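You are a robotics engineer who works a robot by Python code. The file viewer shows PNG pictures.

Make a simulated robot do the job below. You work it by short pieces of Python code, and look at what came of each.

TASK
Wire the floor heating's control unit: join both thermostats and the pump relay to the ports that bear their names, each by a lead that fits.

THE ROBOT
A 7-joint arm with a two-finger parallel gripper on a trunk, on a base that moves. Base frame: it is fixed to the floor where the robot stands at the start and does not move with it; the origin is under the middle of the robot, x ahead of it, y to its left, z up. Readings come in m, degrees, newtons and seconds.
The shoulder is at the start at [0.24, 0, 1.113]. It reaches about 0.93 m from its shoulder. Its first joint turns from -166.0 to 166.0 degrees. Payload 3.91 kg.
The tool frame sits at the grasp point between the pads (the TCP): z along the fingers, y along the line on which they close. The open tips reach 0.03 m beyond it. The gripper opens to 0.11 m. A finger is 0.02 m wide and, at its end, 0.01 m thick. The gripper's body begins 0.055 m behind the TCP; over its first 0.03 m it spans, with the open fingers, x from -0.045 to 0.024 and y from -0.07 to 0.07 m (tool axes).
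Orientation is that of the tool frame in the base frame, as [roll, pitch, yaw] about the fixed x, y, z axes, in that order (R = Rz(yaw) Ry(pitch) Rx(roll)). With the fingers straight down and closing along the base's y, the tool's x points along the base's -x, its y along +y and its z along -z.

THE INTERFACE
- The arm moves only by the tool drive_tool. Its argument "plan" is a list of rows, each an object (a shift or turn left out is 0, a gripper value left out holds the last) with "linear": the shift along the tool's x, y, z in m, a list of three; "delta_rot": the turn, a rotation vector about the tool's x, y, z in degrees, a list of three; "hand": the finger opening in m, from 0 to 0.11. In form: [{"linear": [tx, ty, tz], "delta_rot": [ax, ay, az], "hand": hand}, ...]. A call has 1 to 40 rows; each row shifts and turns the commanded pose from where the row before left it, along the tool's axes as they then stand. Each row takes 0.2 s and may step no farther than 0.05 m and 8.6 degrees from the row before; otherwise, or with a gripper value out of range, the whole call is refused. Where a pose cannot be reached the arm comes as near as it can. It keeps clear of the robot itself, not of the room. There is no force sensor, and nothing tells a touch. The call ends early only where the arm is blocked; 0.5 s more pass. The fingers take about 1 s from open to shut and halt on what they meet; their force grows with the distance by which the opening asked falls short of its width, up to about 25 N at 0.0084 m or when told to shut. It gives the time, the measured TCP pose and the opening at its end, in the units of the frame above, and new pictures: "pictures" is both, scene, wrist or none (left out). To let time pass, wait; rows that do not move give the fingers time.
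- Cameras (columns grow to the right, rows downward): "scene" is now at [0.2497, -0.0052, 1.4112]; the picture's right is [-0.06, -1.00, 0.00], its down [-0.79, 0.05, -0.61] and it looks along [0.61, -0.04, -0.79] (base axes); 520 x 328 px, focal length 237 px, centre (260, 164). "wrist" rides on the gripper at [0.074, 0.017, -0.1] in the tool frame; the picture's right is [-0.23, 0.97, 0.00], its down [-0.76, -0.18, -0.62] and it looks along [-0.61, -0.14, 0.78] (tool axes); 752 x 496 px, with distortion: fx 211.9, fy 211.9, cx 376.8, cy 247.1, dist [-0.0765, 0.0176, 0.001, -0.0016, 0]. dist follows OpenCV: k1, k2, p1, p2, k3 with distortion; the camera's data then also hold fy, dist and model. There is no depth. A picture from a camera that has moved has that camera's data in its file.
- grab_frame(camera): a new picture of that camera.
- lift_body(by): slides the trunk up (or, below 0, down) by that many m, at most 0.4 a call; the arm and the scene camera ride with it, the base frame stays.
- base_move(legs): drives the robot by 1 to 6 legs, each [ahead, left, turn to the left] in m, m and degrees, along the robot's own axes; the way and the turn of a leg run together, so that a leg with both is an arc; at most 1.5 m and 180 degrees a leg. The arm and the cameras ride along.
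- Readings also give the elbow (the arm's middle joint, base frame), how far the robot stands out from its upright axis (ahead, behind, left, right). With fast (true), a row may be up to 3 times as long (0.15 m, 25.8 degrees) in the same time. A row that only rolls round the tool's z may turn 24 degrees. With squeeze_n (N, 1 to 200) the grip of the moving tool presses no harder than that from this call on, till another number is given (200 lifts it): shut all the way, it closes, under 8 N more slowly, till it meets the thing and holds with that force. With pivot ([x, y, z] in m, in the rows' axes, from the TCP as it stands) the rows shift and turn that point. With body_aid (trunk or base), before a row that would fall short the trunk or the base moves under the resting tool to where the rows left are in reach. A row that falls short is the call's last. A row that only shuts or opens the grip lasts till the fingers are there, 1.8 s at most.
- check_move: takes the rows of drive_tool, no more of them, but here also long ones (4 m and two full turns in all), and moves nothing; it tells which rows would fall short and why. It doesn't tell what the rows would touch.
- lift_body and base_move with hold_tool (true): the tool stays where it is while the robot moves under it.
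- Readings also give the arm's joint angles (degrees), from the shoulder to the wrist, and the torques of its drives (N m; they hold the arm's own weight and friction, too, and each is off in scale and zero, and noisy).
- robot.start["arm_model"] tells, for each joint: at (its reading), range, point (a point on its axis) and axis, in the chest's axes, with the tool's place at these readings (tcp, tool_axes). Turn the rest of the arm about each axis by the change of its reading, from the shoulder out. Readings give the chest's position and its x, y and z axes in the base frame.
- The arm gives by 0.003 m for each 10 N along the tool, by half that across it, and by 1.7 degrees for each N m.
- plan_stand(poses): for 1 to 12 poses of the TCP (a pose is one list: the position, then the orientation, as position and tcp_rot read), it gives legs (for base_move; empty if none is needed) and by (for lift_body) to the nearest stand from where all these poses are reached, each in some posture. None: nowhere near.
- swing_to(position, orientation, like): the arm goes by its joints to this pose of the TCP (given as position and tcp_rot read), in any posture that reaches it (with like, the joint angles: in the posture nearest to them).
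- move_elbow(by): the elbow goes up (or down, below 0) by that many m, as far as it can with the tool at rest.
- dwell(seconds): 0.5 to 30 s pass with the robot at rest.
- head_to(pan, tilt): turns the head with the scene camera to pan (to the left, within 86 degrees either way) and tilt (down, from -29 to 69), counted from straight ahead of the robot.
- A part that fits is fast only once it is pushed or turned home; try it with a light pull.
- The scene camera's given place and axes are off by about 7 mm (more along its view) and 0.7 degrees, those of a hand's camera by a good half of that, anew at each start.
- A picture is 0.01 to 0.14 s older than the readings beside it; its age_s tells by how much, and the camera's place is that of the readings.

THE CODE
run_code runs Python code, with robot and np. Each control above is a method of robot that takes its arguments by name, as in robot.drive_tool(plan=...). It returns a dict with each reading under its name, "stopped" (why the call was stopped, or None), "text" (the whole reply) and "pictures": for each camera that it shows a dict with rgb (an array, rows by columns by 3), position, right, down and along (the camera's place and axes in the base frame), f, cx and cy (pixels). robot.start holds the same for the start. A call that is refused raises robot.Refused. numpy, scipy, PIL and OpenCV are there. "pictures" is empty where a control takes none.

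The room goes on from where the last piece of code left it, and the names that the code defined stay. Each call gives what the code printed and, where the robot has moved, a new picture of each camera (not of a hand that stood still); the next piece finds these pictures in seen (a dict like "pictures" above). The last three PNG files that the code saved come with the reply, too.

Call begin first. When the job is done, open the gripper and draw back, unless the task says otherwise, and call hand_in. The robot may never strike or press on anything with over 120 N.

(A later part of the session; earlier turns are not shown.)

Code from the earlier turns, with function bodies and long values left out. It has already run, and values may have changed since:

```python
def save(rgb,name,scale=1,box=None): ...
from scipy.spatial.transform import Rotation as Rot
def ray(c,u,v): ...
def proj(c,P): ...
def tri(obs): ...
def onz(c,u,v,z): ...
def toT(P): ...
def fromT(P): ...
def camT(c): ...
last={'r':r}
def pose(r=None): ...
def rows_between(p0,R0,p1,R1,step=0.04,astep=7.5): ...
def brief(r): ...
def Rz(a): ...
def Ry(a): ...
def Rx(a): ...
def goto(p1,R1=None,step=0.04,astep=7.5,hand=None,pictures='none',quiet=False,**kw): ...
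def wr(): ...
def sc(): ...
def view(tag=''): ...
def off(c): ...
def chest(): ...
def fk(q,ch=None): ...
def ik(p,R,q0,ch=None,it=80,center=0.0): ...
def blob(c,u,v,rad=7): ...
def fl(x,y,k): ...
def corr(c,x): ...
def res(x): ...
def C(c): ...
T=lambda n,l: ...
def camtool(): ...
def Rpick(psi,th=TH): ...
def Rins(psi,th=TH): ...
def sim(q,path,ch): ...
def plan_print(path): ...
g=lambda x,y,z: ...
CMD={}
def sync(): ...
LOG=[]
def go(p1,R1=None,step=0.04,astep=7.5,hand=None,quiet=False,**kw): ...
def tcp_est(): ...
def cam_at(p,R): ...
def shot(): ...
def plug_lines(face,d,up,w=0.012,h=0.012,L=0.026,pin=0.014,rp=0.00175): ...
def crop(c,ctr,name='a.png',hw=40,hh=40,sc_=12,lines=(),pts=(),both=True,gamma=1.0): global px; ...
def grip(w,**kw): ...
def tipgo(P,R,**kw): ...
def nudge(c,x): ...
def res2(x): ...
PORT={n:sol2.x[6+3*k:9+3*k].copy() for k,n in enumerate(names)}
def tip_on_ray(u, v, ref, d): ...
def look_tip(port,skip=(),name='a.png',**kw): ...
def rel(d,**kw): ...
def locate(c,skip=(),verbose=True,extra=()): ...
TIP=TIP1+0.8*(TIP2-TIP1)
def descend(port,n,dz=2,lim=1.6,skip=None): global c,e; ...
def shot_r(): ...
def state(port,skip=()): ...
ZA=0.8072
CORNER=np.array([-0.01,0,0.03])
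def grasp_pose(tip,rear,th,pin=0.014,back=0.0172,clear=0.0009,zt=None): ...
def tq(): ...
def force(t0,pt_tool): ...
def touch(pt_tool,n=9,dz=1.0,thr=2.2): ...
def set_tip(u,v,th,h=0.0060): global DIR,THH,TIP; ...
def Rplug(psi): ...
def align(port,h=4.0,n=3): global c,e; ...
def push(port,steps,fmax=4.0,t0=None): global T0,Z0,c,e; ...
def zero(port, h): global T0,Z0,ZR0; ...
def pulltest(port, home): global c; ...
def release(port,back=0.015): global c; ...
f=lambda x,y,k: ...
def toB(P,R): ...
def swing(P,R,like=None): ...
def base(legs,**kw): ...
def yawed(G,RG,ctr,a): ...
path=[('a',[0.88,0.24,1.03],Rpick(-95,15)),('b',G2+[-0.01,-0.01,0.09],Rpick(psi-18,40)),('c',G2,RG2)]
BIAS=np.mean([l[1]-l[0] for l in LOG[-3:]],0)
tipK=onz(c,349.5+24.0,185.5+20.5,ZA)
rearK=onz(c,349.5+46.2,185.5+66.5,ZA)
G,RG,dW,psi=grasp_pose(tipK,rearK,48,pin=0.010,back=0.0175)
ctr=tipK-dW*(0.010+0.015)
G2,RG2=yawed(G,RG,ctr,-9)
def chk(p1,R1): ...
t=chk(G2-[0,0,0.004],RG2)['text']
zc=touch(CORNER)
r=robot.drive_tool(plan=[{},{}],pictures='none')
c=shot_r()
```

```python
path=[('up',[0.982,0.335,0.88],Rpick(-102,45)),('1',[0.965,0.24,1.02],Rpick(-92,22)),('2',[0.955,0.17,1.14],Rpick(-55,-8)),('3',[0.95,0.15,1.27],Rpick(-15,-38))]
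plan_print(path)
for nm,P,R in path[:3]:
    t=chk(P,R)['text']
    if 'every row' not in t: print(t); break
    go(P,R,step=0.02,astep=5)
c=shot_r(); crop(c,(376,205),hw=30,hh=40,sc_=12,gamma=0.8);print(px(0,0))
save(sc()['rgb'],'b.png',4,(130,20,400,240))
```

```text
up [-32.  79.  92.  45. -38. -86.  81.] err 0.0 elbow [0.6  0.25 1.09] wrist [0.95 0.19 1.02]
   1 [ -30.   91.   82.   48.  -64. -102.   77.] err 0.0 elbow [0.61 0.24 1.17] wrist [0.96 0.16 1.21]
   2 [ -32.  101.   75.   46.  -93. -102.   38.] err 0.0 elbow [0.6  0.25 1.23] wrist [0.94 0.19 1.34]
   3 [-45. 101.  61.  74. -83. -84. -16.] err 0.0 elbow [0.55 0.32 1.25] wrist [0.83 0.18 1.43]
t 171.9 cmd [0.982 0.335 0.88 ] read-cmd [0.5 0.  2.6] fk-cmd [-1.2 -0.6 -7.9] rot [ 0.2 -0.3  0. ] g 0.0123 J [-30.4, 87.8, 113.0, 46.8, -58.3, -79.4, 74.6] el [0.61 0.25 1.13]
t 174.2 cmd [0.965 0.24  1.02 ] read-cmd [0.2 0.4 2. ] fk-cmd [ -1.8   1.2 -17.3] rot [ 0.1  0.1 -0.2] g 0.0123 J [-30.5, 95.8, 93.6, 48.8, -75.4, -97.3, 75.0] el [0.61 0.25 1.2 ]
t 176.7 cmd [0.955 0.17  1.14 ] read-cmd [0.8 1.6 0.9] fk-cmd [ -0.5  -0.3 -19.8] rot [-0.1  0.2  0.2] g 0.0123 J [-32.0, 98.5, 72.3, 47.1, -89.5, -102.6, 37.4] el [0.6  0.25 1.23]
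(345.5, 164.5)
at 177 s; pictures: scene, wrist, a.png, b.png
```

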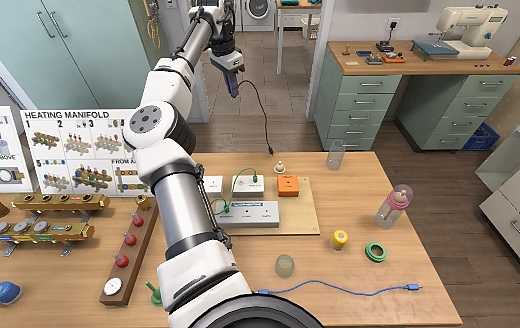

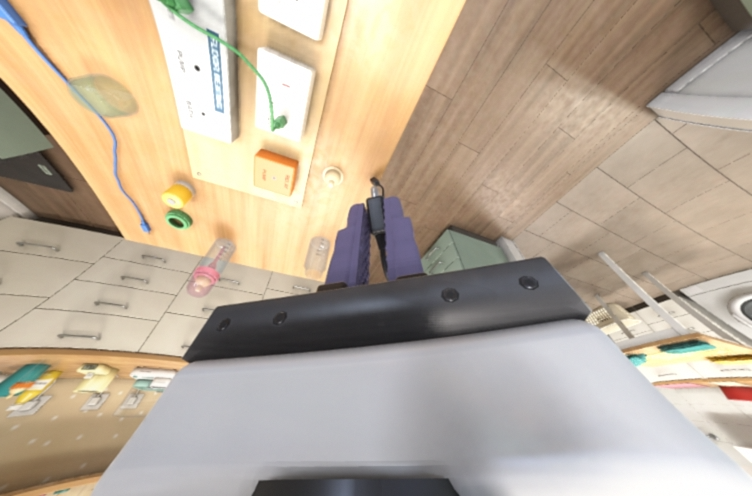

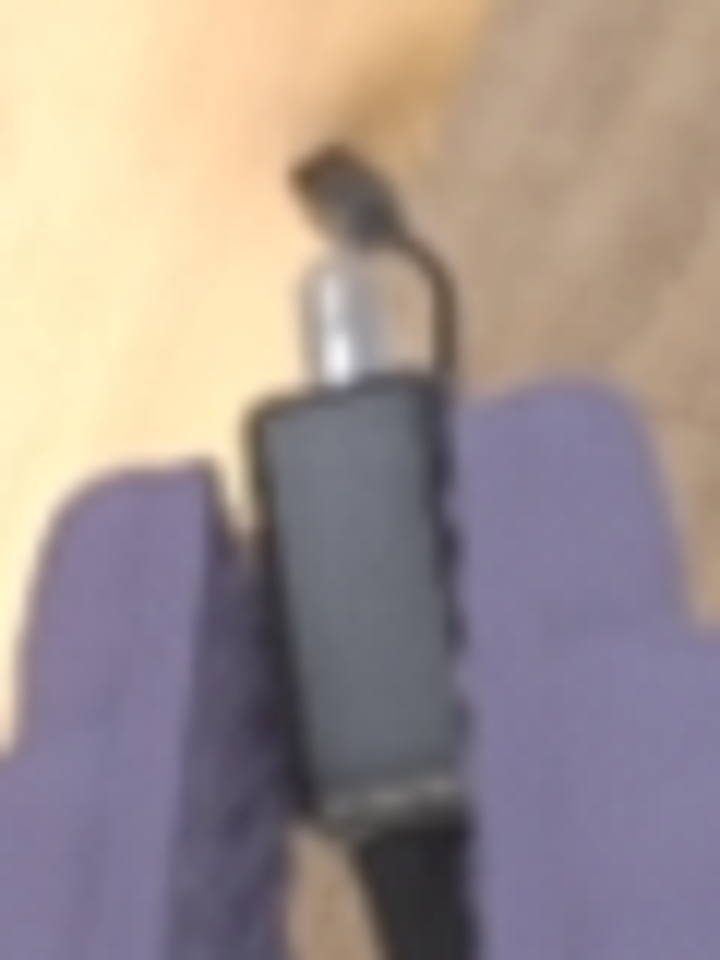

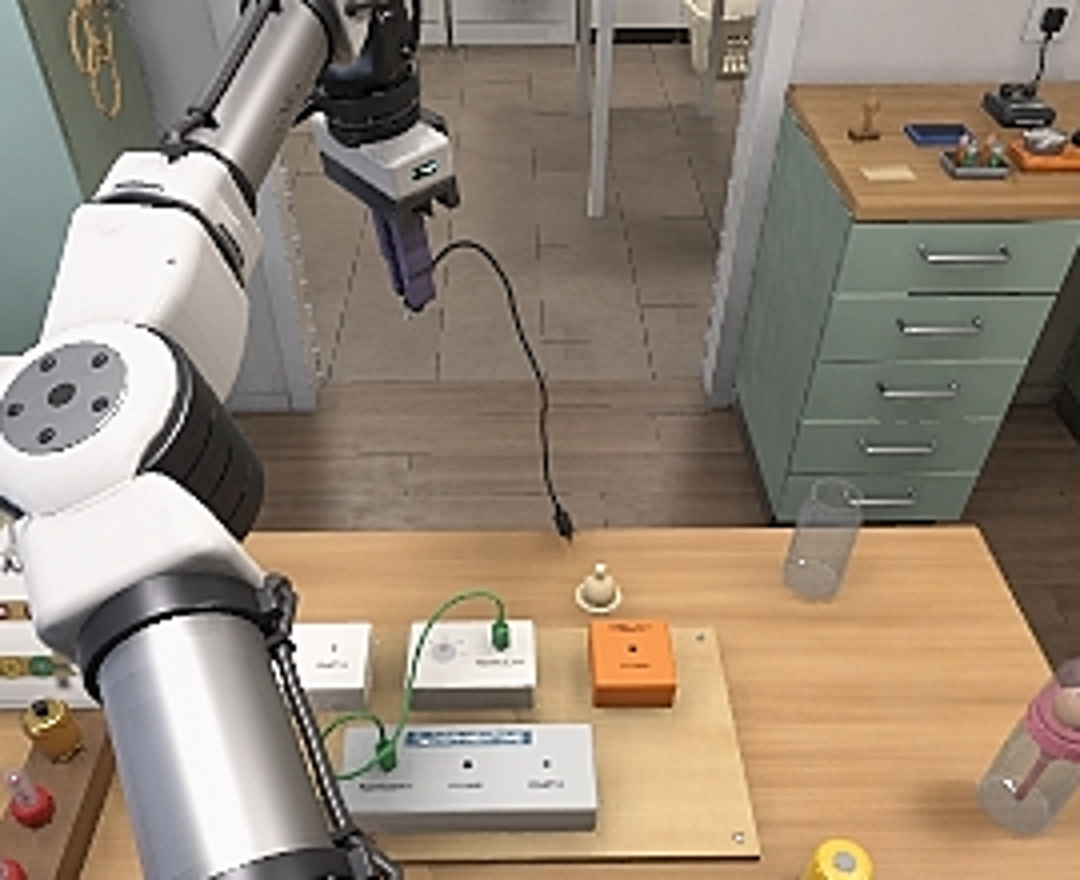

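```python
go([0.94,0.18,1.30],Rpick(-45,-35),step=0.02,astep=5)
go([0.80,0.22,1.30],Rpick(-45,-40),step=0.02,astep=5)
base([[-0.08,0,0]])
path=[('1',[0.58,0.27,1.30],Rpick(-55,-42)),('2',[0.46,0.29,1.22],Rpick(-60,-40))]
plan_print(path+[('3',[0.55,0.22,1.08],Rpick(-40,-40)),('4',[0.68,0.132,0.93],Rpick(0,-42))])
for nm,P,R in path:
    t=chk(P,R)['text']
    if 'every row' not in t: print(t); break
    go(P,R,step=0.015,astep=4)
r=robot.dwell(seconds=2); last['r']=r
k1=shot_r(); s_=sc(); save(s_['rgb'],'b.png',3,(60,20,400,320))
```

```text
t 179.4 cmd [0.94 0.18 1.3 ] read-cmd [-0.4  1.9  0. ] fk-cmd [ -0.9   1.6 -11.2] rot [ 0.1  0.1 -0.2] g 0.0123 J [-41.4, 103.8, 55.7, 53.5, -97.7, -94.6, 24.9] el [0.56 0.3  1.27]
t 182.0 cmd [0.8  0.22 1.3 ] read-cmd [-0.6  1.1  1.3] fk-cmd [ -1.9   1.  -12.4] rot [0.4 0.  0.2] g 0.0123 J [-63.7, 93.0, 45.4, 89.5, -103.6, -95.7, 11.4] el [0.47 0.41 1.21]
base [-0.0337  0.1031  0.    ] -68.8 None
   1 [ -85.   91.   43.  103. -124.  -96.   21.] err 0.0 elbow [0.26 0.46 1.19] wrist [0.5  0.38 1.45]
   2 [-106.   82.   47.  120. -133.  -98.   31.] err 0.0 elbow [0.13 0.45 1.13] wrist [0.39 0.4  1.38]
   3 [-104.   76.   69.  137. -101.  -75.    7.] err 0.0 elbow [0.15 0.45 1.09] wrist [0.45 0.3  1.24]
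   4 [-76.  68.  95. 133. -35. -78. -58.] err 0.0 elbow [0.32 0.41 1.02] wrist [0.54 0.13 1.08]
t 188.2 cmd [0.58 0.27 1.3 ] read-cmd [4.5 0.3 0.9] fk-cmd [ 4.4 -0.3  5.4] rot [ 0.2 -0.  -0.1] g 0.0123 J [-81.2, 89.0, 39.9, 101.6, -121.3, -100.5, 19.1] el [0.29 0.45 1.18]
t 191.3 cmd [0.46 0.29 1.22] read-cmd [ 1.  -0.8 -0.3] fk-cmd [ 1.9 -1.5  9.5] rot [ 0.  -0.2 -0.1] g 0.0123 J [-101.7, 79.3, 42.5, 119.5, -130.9, -102.0, 26.9] el [0.16 0.46 1.11]
at 195 s; pictures: scene, wrist, b.png
```

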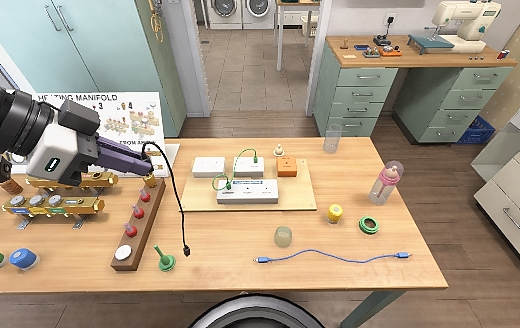

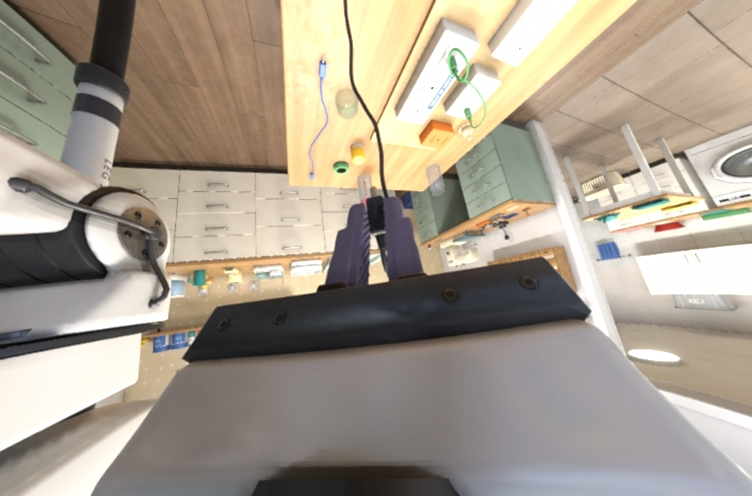

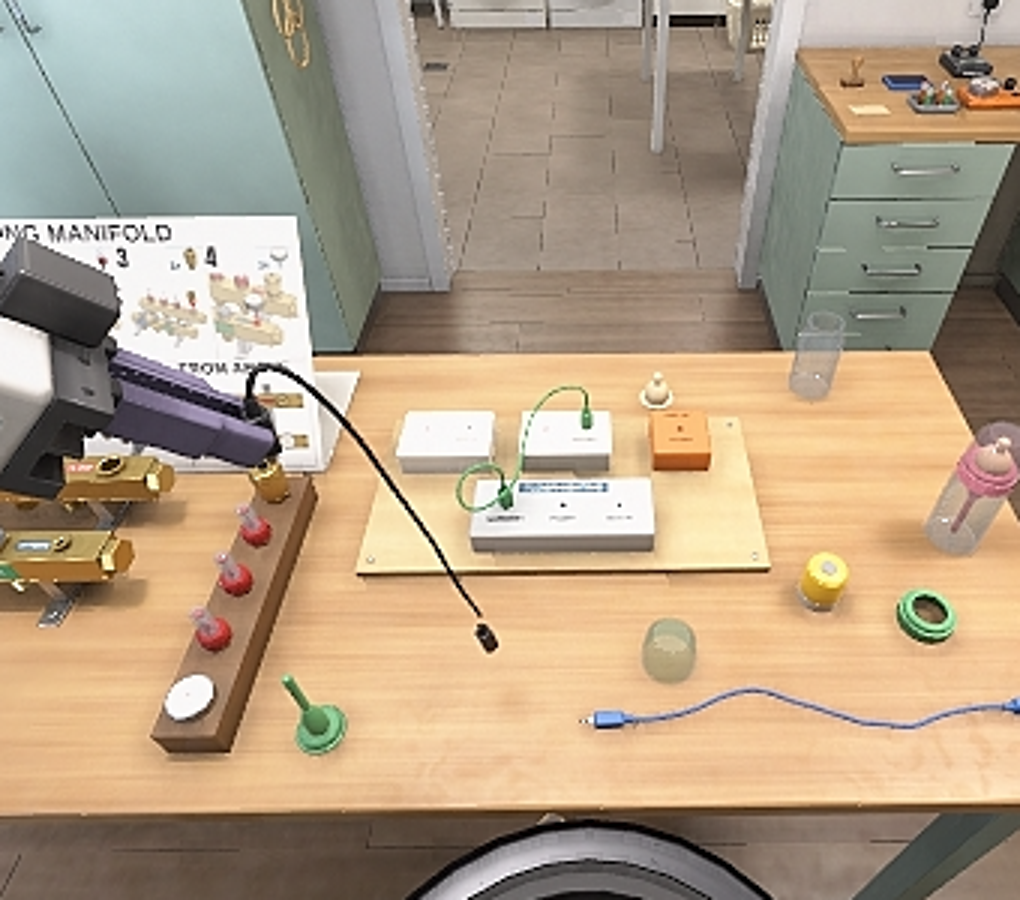

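```python
r=robot.dwell(seconds=10); last['r']=r
ims=[]
import time
for k in range(6):
    s_=sc(); ims.append(s_['rgb'][170:290,150:270]); time.sleep(0.15)
save(np.vstack([np.hstack(ims[:3]),np.hstack(ims[3:])]),'b.png',3.5)
for z in (0.86,0.89,0.92): print(onz(s_,205,243,z))
print(chest()[0])
```

```text
[0.5216 0.2437 0.86  ]
[0.5065 0.2365 0.89  ]
[0.4915 0.2293 0.92  ]
[0.1031 0.1009 1.1529]
at 213 s; pictures: scene, wrist, b.png
```

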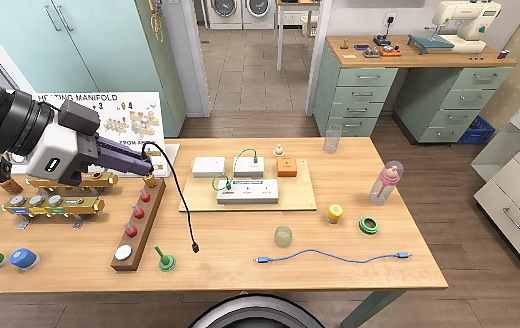

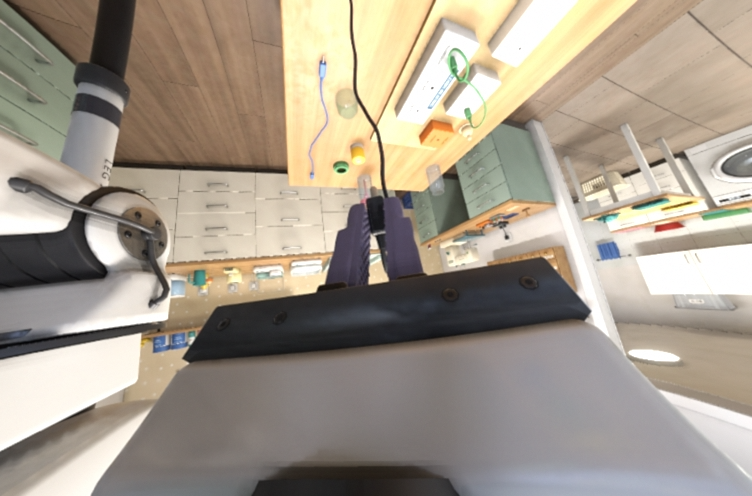

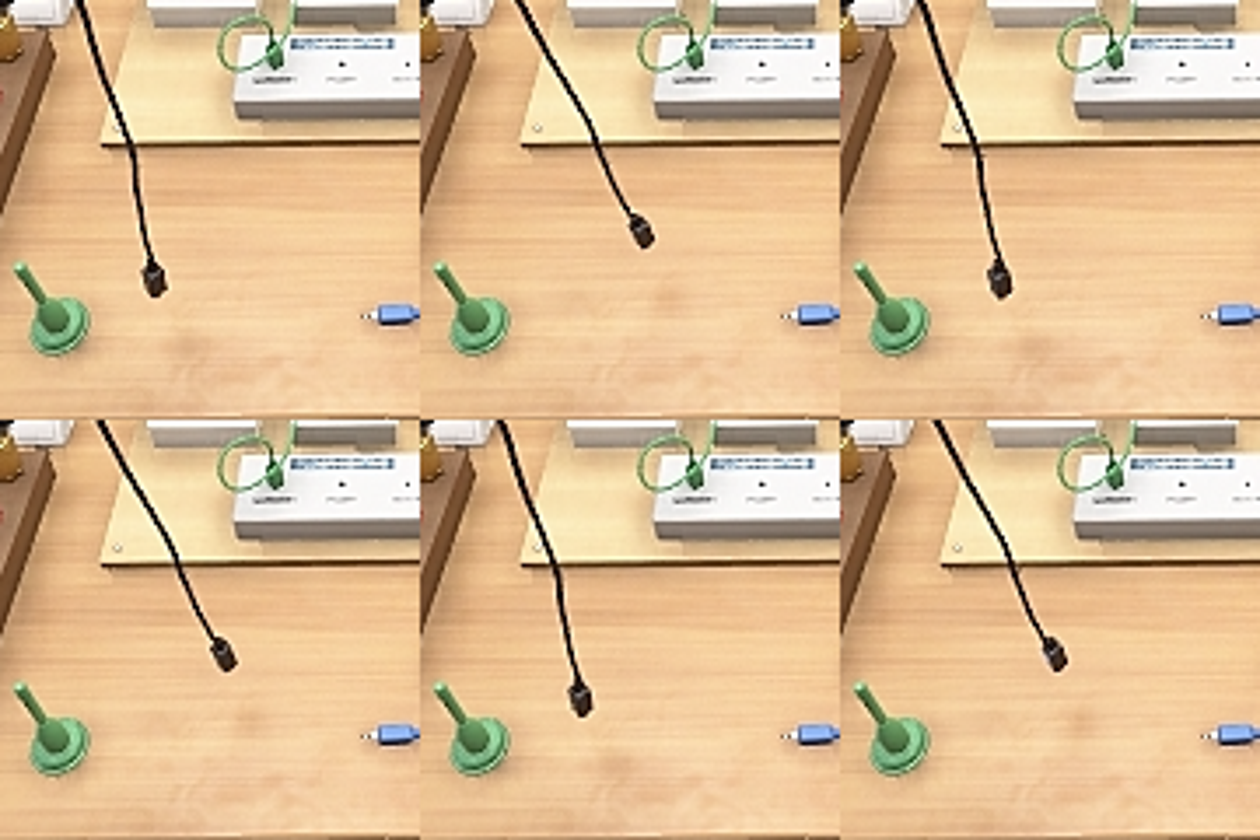

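```python
go([0.43,0.28,1.17],Rpick(-60,-40),step=0.01)
go([0.43,0.28,1.125],Rpick(-60,-40),step=0.01)
r=robot.dwell(seconds=1); last['r']=r
i1=sc()['rgb'][120:300,110:320]
go([0.50,0.22,1.095],Rpick(-55,-40),step=0.012)
i2=sc()['rgb'][120:300,110:320]
save(np.hstack([i1,i2]),'b.png',4)
```

```text
t 217.8 cmd [0.43 0.28 1.17] read-cmd [ 1.   0.5 -0.7] fk-cmd [ 2.  -0.   5.8] rot [-0.  -0.2 -0.1] g 0.0122 J [-109.1, 72.5, 46.9, 128.2, -129.4, -101.1, 29.3] el [0.12 0.44 1.07]
t 219.5 cmd [0.43  0.28  1.125] read-cmd [ 1.3 -0.7 -1.8] fk-cmd [ 2.  -0.2  6.3] rot [-0.  -0.2 -0.1] g 0.0122 J [-113.9, 69.3, 54.2, 131.6, -125.2, -98.6, 33.8] el [0.1  0.43 1.05]
t 222.8 cmd [0.5   0.22  1.095] read-cmd [ 0.9 -0.3 -2.9] fk-cmd [2.8 0.9 4. ] rot [ 0.4 -0.  -0. ] g 0.0122 J [-104.8, 70.3, 61.9, 136.2, -112.4, -86.7, 21.8] el [0.15 0.44 1.05]
at 223 s; pictures: scene, wrist, b.png
```

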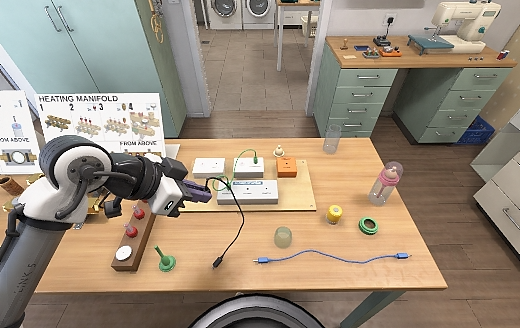

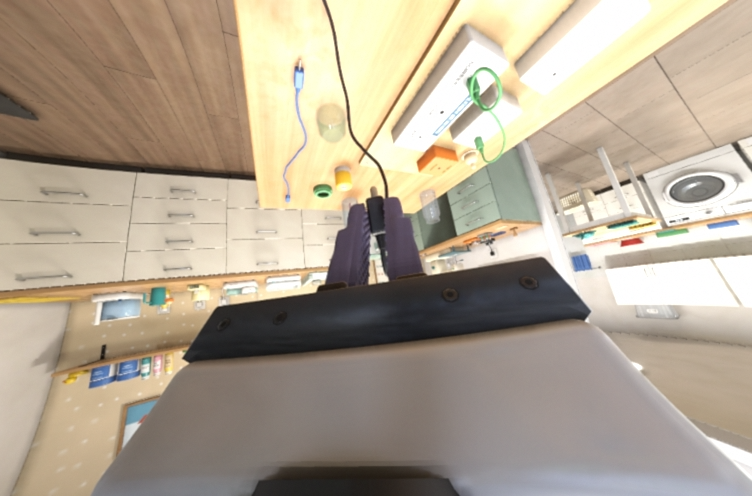

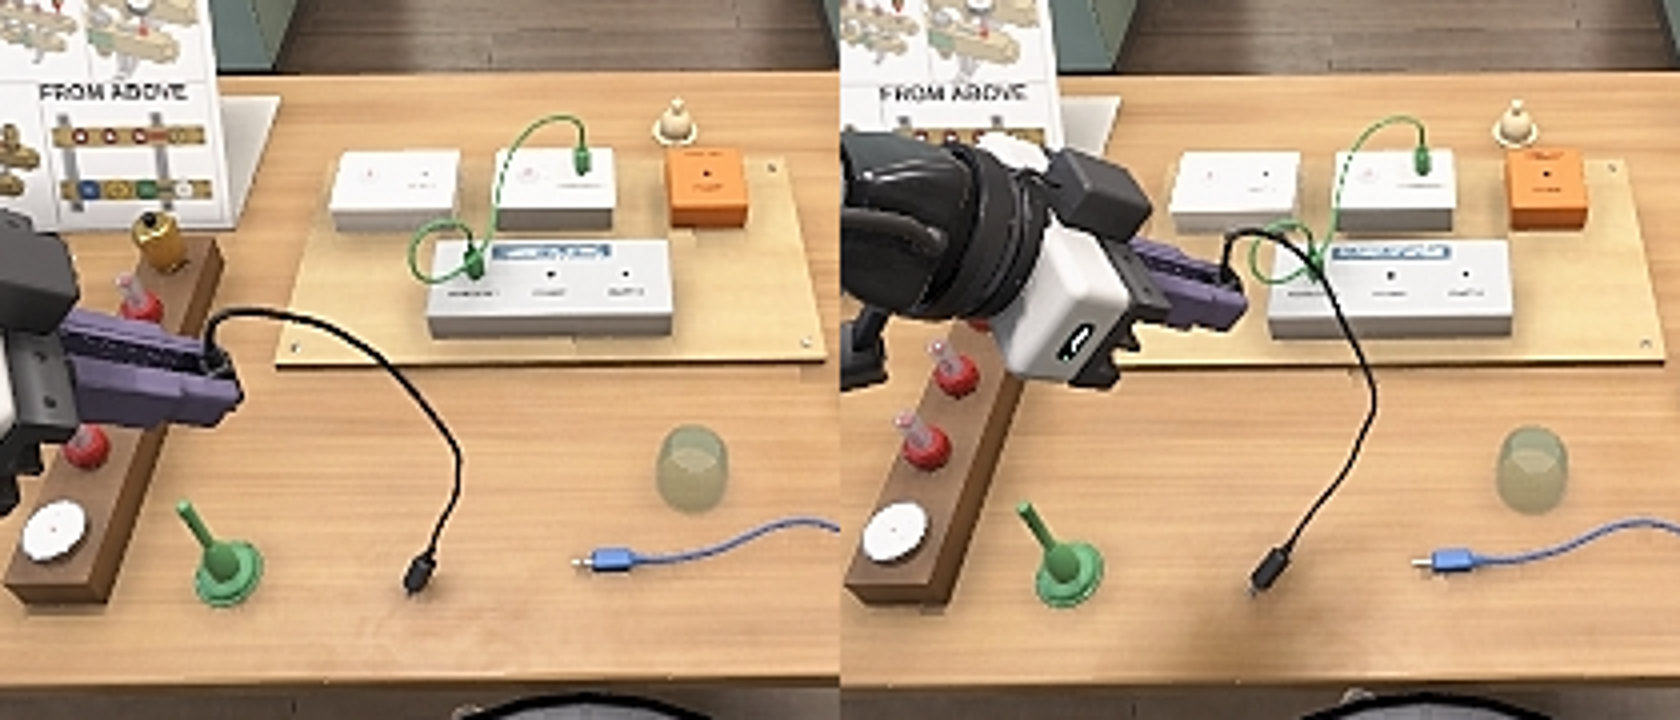

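```python
set_tip(373.25,186.2,48)
RI=Rplug(-3)
path=[('3',[0.60,0.165,1.03],Rpick(-30,-41)),('4',PORT['cP']+[-0.005,0,0.05]-RI@TIP,RI),('5',PORT['cP']+[0,0,-0.01]-RI@TIP,RI)]
plan_print(path)
go(*path[0][1:],step=0.012,astep=4)
i1=sc()['rgb'][120:300,110:320]
print(toT(last['r']['elbow']))
go(*path[1][1:],step=0.012,astep=4)
i2=sc()['rgb'][120:300,110:320]
save(np.hstack([i1,i2]),'b.png',4)
```

```text
TIP [0.0132 0.0001 0.0468] ahead of finger 0.014649543138292812
   3 [-94.  75.  79. 140. -78. -69. -16.] err 0.0 elbow [0.22 0.45 1.07] wrist [0.48 0.23 1.18]
   4 [-76.  70.  93. 134. -40. -76. -55.] err 0.0 elbow [0.32 0.42 1.03] wrist [0.54 0.14 1.09]
   5 [-78.  66. 101. 130. -32. -71. -54.] err 0.0 elbow [0.31 0.41 1.  ] wrist [0.55 0.14 1.03]
t 225.4 cmd [0.6   0.165 1.03 ] read-cmd [ 0.  -0.1 -2.8] fk-cmd [ 1.4 -0.2  4.3] rot [-0.1  0.2 -0.3] g 0.0122 J [-92.6, 71.5, 77.1, 139.9, -77.2, -72.6, -14.5] el [0.22 0.44 1.05]
[0.2243 0.4429 1.048 ]
t 228.2 cmd [0.6789 0.1331 0.9419] read-cmd [ 2.2  0.1 -1.7] fk-cmd [ 2.2 -0.5  4.5] rot [ 0.1 -0.   0.2] g 0.0122 J [-76.3, 64.6, 90.7, 133.6, -38.0, -79.7, -50.2] el [0.32 0.4  1.  ]
at 228 s; pictures: scene, wrist, b.png
```

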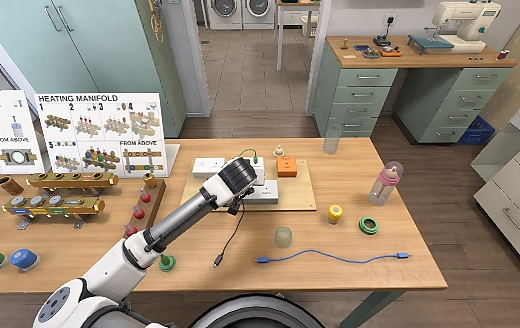

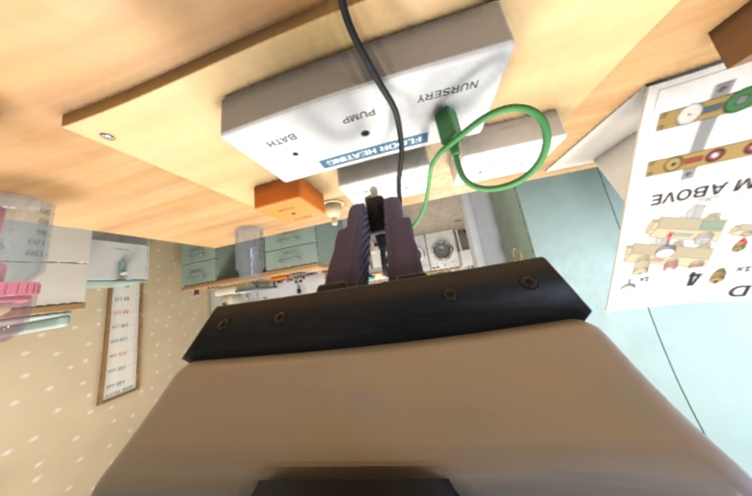

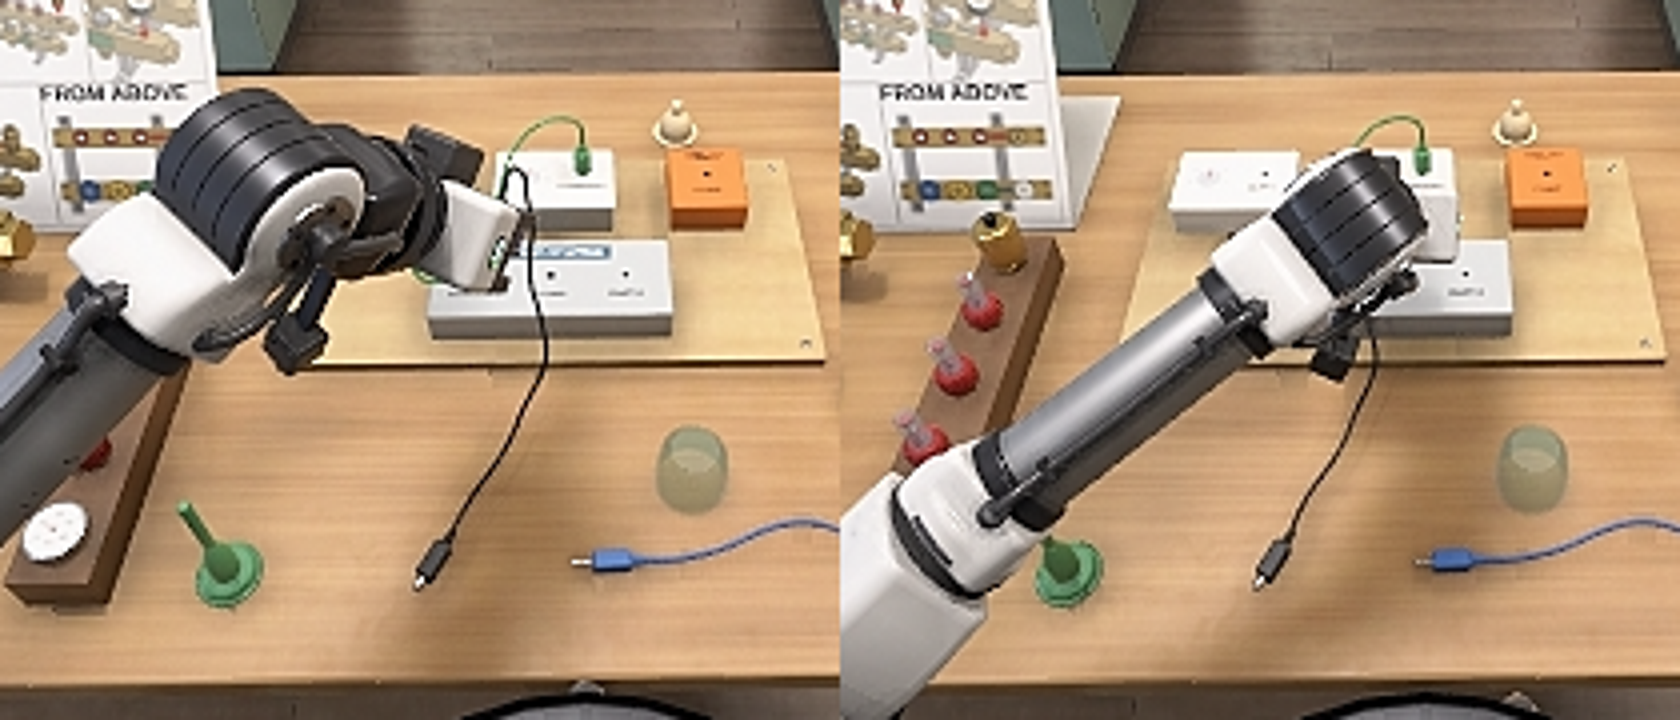

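```python
r=robot.move_elbow(by=0.14); last['r']=r; brief(r)
RI=Rplug(-28)
BIAS=np.array([0.002,0,-0.002])
tipgo(PORT['cP']+[0,0,0.05],RI,step=0.012,astep=4)
tipgo(PORT['cP']+[0,0,0.025],RI,step=0.01,astep=4)
```

```text
t 229.6 p [0.6815 0.1332 0.9404] z [ 0.667 -0.035 -0.744] x [-0.743  0.039 -0.668] g 0.0122 J [-73.9, 89.4, 100.0, 133.7, -43.4, -63.8, -69.6] el [0.34 0.43 1.14] stop None
t 231.3 cmd [0.6843 0.1421 0.9439] read-cmd [ 1.4  0.8 -1.4] fk-cmd [2.5 0.  5.9] rot [ 0.1 -0.2  0.1] g 0.0122 J [-78.9, 96.6, 103.3, 127.6, -63.6, -37.9, -34.9] el [0.31 0.44 1.18]
t 232.4 cmd [0.6843 0.1421 0.9189] read-cmd [ 1.4 -0.2 -2.8] fk-cmd [ 2.3 -0.4  4.4] rot [ 0.2 -0.1  0.3] g 0.0122 J [-78.5, 93.2, 106.0, 126.7, -59.0, -37.9, -35.5] el [0.31 0.44 1.16]
at 232 s; pictures: scene, wrist
```

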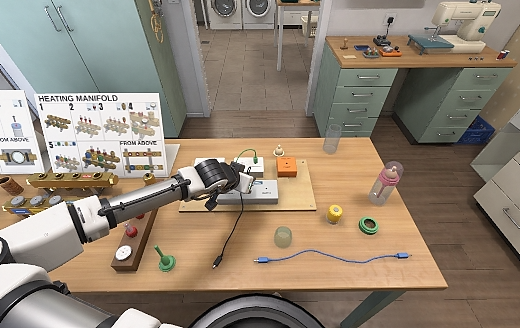

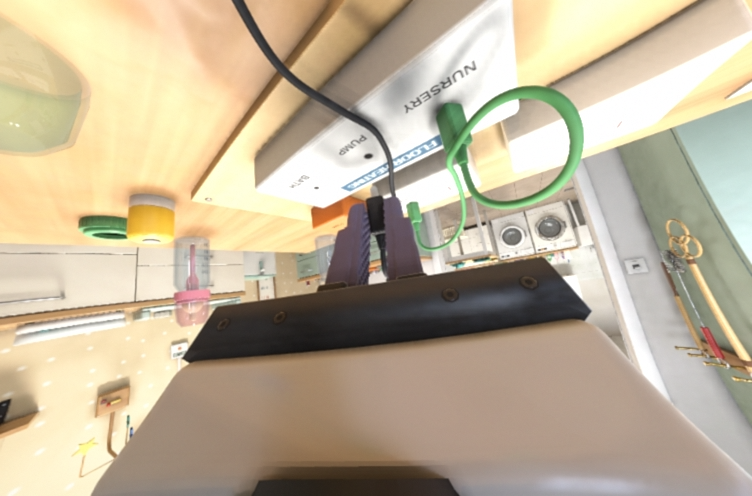

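```python
tipgo(PORT['cP']+[0,0,0.045],RI,step=0.01)
RI=Rplug(-5); tipgo(PORT['cP']+[0,0,0.045],RI,astep=4)
RI=Rplug(18); print(chk(PORT['cP']+[0,0,0.0]-RI@TIP,RI)['text']); tipgo(PORT['cP']+[0,0,0.045],RI,astep=4)
tipgo(PORT['cP']+[0,0,0.015],RI,step=0.01)
```

```text
t 233.4 cmd [0.6843 0.1421 0.9389] read-cmd [ 1.   0.7 -0.1] fk-cmd [1.3 0.2 5.7] rot [ 0.3 -0.1  0.4] g 0.0122 J [-79.1, 95.5, 103.6, 127.6, -62.8, -38.3, -34.6] el [0.31 0.44 1.18]
t 235.1 cmd [0.6819 0.1339 0.9389] read-cmd [ 0.7  1.6 -1.6] fk-cmd [ 1.9  1.5 16.8] rot [0.1 0.1 0.1] g 0.0122 J [-74.6, 90.2, 99.5, 133.1, -45.4, -61.6, -66.8] el [0.34 0.44 1.14]
every row is in reach
t 236.6 cmd [0.683  0.1254 0.9389] read-cmd [ 2.  -0.1 -0.9] fk-cmd [ 1.7  0.4 16.1] rot [ 0.1 -0.1  0.2] g 0.0122 J [-64.3, 86.5, 98.0, 132.4, -39.8, -85.5, -90.3] el [0.39 0.41 1.12]
t 237.7 cmd [0.683  0.1254 0.9089] read-cmd [ 0.3  1.1 -1.3] fk-cmd [ 1.6  1.  16.6] rot [ 0.1 -0.1  0.1] g 0.0122 J [-64.2, 84.7, 102.3, 131.4, -35.5, -83.8, -91.5] el [0.39 0.41 1.1 ]
at 238 s; pictures: scene, wrist
```

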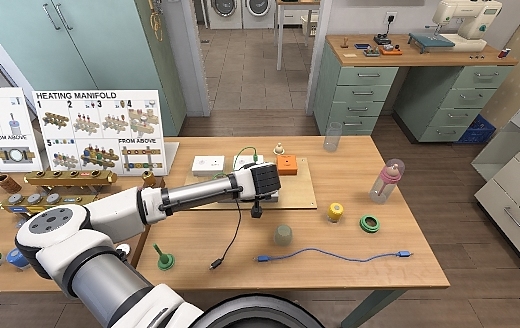

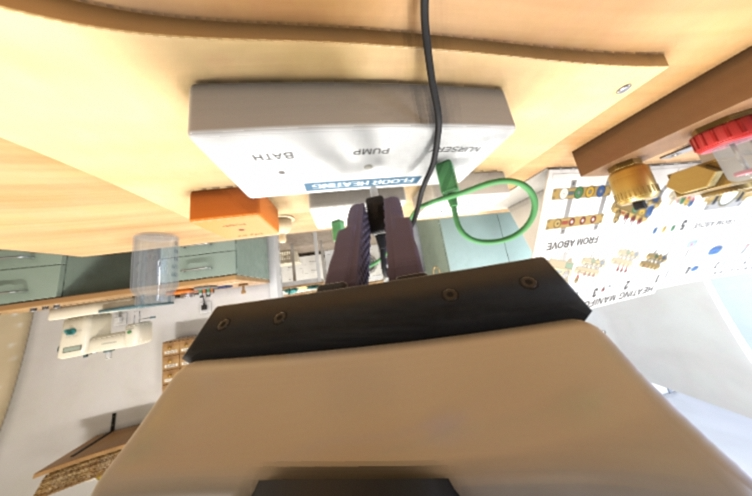

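```python
tipgo(PORT['cP']+[0,0,0.007],RI,step=0.01)
shot=shot_r
c,e=look_tip('cP');print(px(0,0))
```

```text
t 238.3 cmd [0.683  0.1254 0.9009] read-cmd [ 0.9  1.1 -1.2] fk-cmd [ 2.3  1.4 14.6] rot [ 0.1 -0.1  0.1] g 0.0122 J [-64.0, 84.4, 103.8, 130.8, -34.3, -83.0, -92.1] el [0.39 0.4  1.1 ]
  landmarks ['tP'] res [-0.  0.] shift [ 0.1 -0.2  0.5] [-0.01 -0.02 -0.  ]
tip-port mm [-0.92  1.05  8.35] dir [ 0.002  0.002 -1.   ]
(348.5, 157.5)
at 238 s; pictures: scene, wrist, a.png
```

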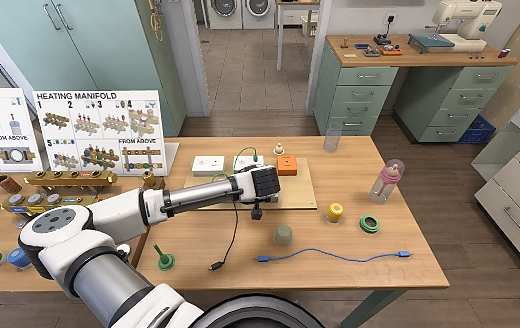

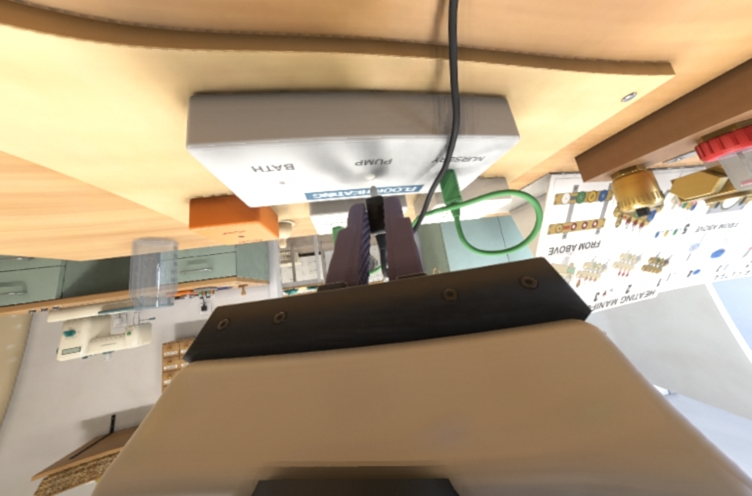

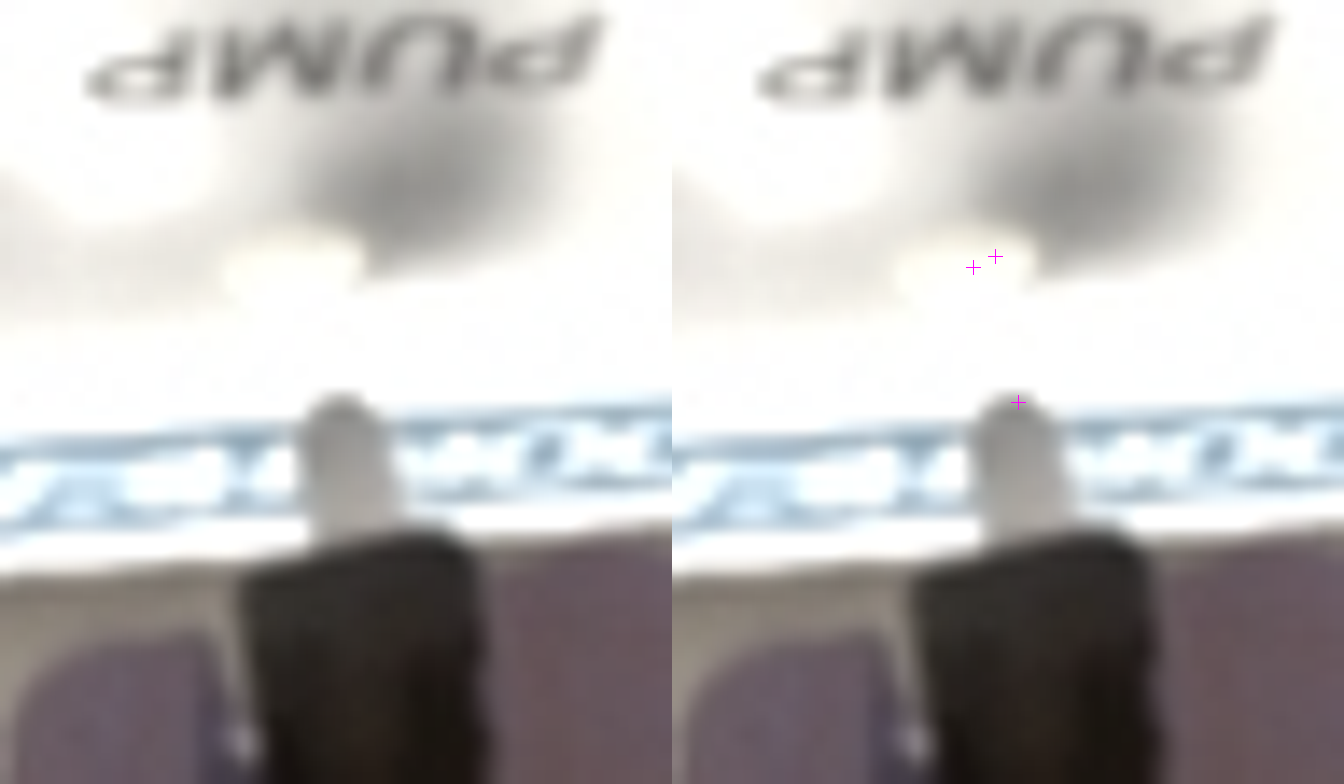

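```python
set_tip(372.8,185.75,48)
RI=Rplug(28); tipgo(PORT['cP']+[0.0005,-0.001,0.007],RI,astep=4)
c,e=look_tip('cP');print(px(0,0))
```

```text
TIP [ 0.0135 -0.0001  0.0471] ahead of finger 0.015069311124207263
t 239.2 cmd [0.6848 0.1212 0.9013] read-cmd [ 1.1 -0.1 -1.1] fk-cmd [ 1.3  0.1 13.9] rot [ 0.3 -0.1 -0.2] g 0.0122 J [-59.0, 82.0, 102.2, 128.5, -34.7, -93.3, -99.8] el [0.42 0.38 1.09]
  landmarks ['cP', 'cB', 'tB', 'tP'] res [-0.71  0.04  0.29  0.02  2.5  -0.01 -0.19 -0.07] shift [-0.7 -0.4  0.7] [0.29 0.08 0.14]
tip-port mm [-1.1  -1.08  8.67] dir [-0.    0.01 -1.  ]
(347.5, 156.5)
at 239 s; pictures: scene, wrist, a.png
```

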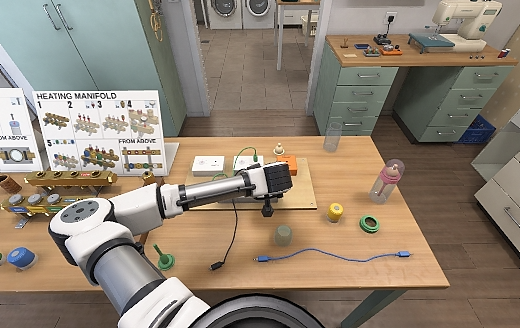

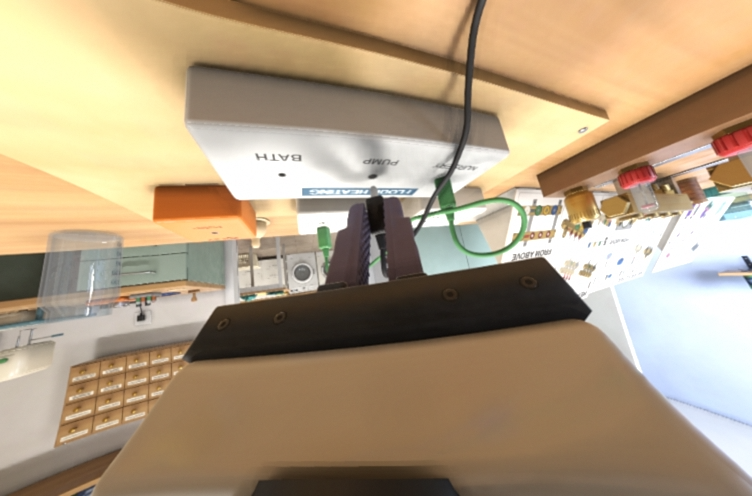

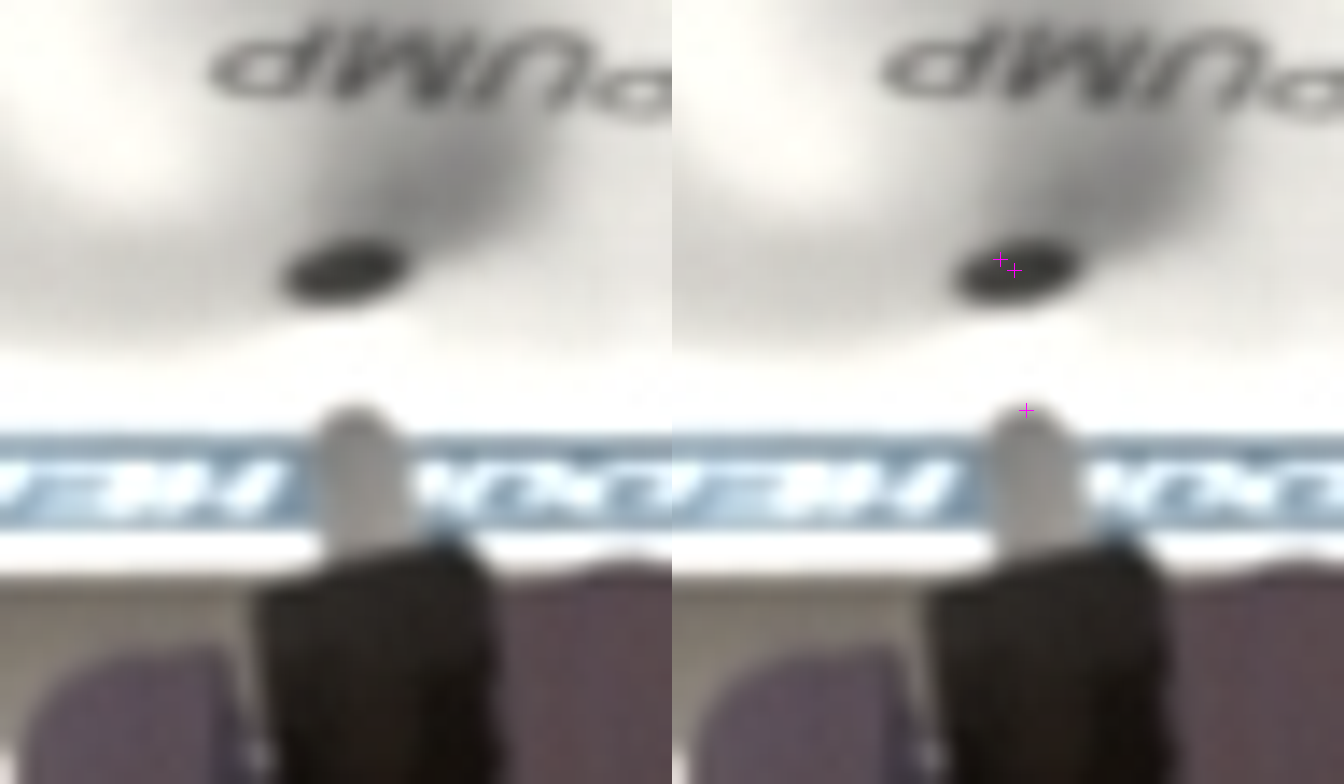

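```python
def align(port,h=4.0,n=3,skip=()):
    global c,e
    for k in range(n):
        c=locate(shot_r(),skip=skip,verbose=False); p,R=c['tcp']; e=(p+R@TIP-PORT[port])*1000
        print('  align',e.round(2),[m for m,_ in c['ob']])
        if (np.hypot(*e[:2])<0.3 and abs(e[2]-h)<0.8) or k==n-1: break
        rel([-e[0],-e[1],h-e[2]])
    return e
e=align('cP',h=5,n=4,skip=['tB']); zero('cP',e[2]); push('cP',[1.5]*6,fmax=3.5)
```

```text
align [ 0.41 -0.97  7.79] ['cP', 'cB', 'tP']
  align [1.04 0.41 4.62] ['cP', 'cB', 'tP']
  align [0.1  0.42 4.83] ['cP', 'cB']
  align [-0.3   0.41  5.73] ['cP', 'cB', 'tP']
  cmd depth -2.2 read depth -2.1 F [-0.6  0.2  0.1] fz -0.3 read-cmd [ 2.  -0.2 -1.1]
  cmd depth -0.7 read depth -0.8 F [ 0.1  0.2 -0.2] fz 0.0 read-cmd [ 2.5  1.3 -0.9]
  cmd depth 0.8 read depth 1.9 F [ 1.5  0.2 -1.4] fz 0.0 read-cmd [ 0.9  0.4 -2.1]
  cmd depth 2.3 read depth 2.3 F [1.1 0.2 0.3] fz 1.4 read-cmd [ 1.1  0.3 -1. ]
  cmd depth 3.8 read depth 3.9 F [ 3.4 -0.5  1.9] fz 4.9 read-cmd [ 2.9 -0.2 -1.1]
  limit
at 244 s; pictures: scene, wrist, a.png
```

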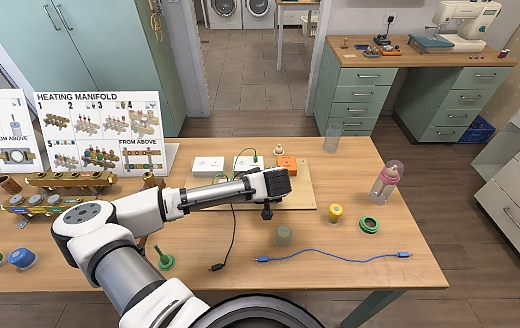

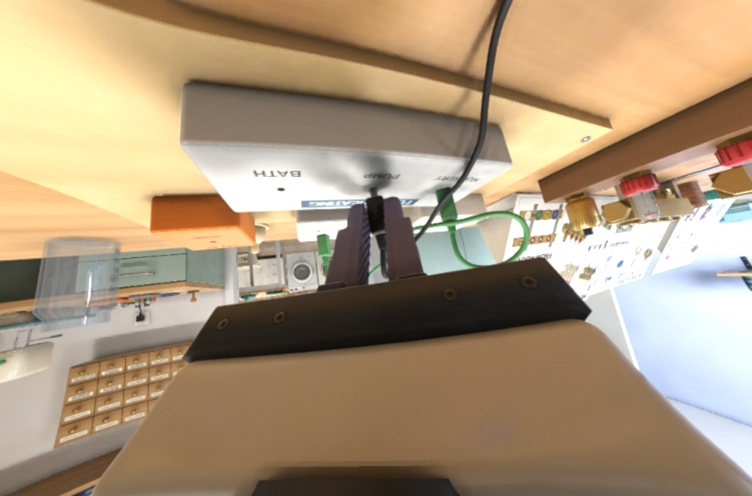

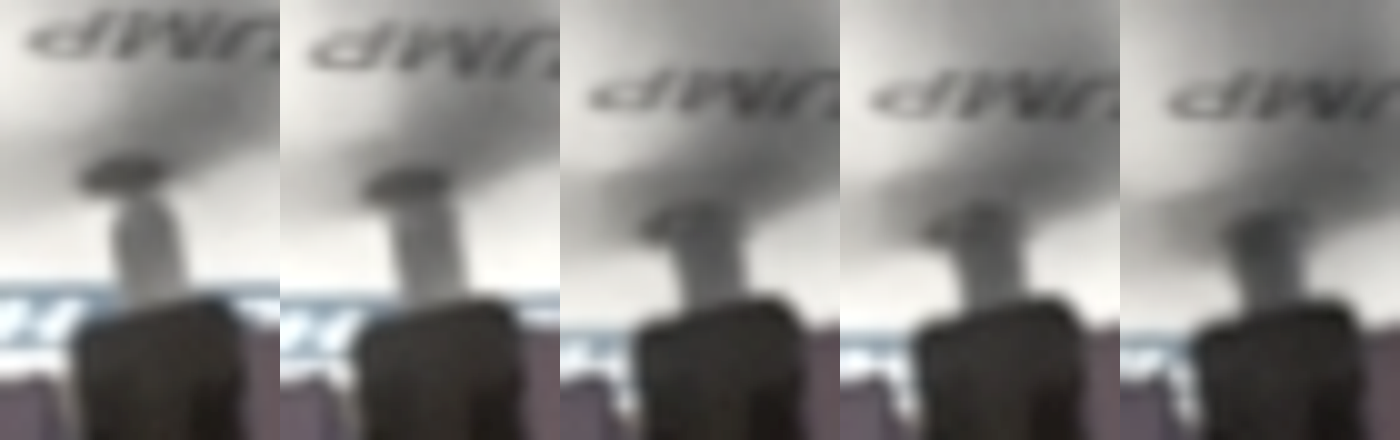

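```python
rel([1.0,-0.5,0]); print(force(T0,TIP))
push('cP',[1.5]*3,fmax=9)
```

```text
(array([ 2.0242, -0.5029,  2.1465]), np.float64(3.8875999516651514))
  cmd depth 5.3 read depth 4.4 F [ 3.4 -0.   2.9] fz 6.1 read-cmd [ 2.2  0.8 -0.1]
  cmd depth 6.8 read depth 4.0 F [3.5 0.  4.8] fz 8.0 read-cmd [0.9 2.  1.8]
  cmd depth 8.3 read depth 4.9 F [3.8 0.1 7.3] fz 10.9 read-cmd [1.6 0.5 2.4]
  limit
at 246 s; pictures: scene, wrist, a.png
```

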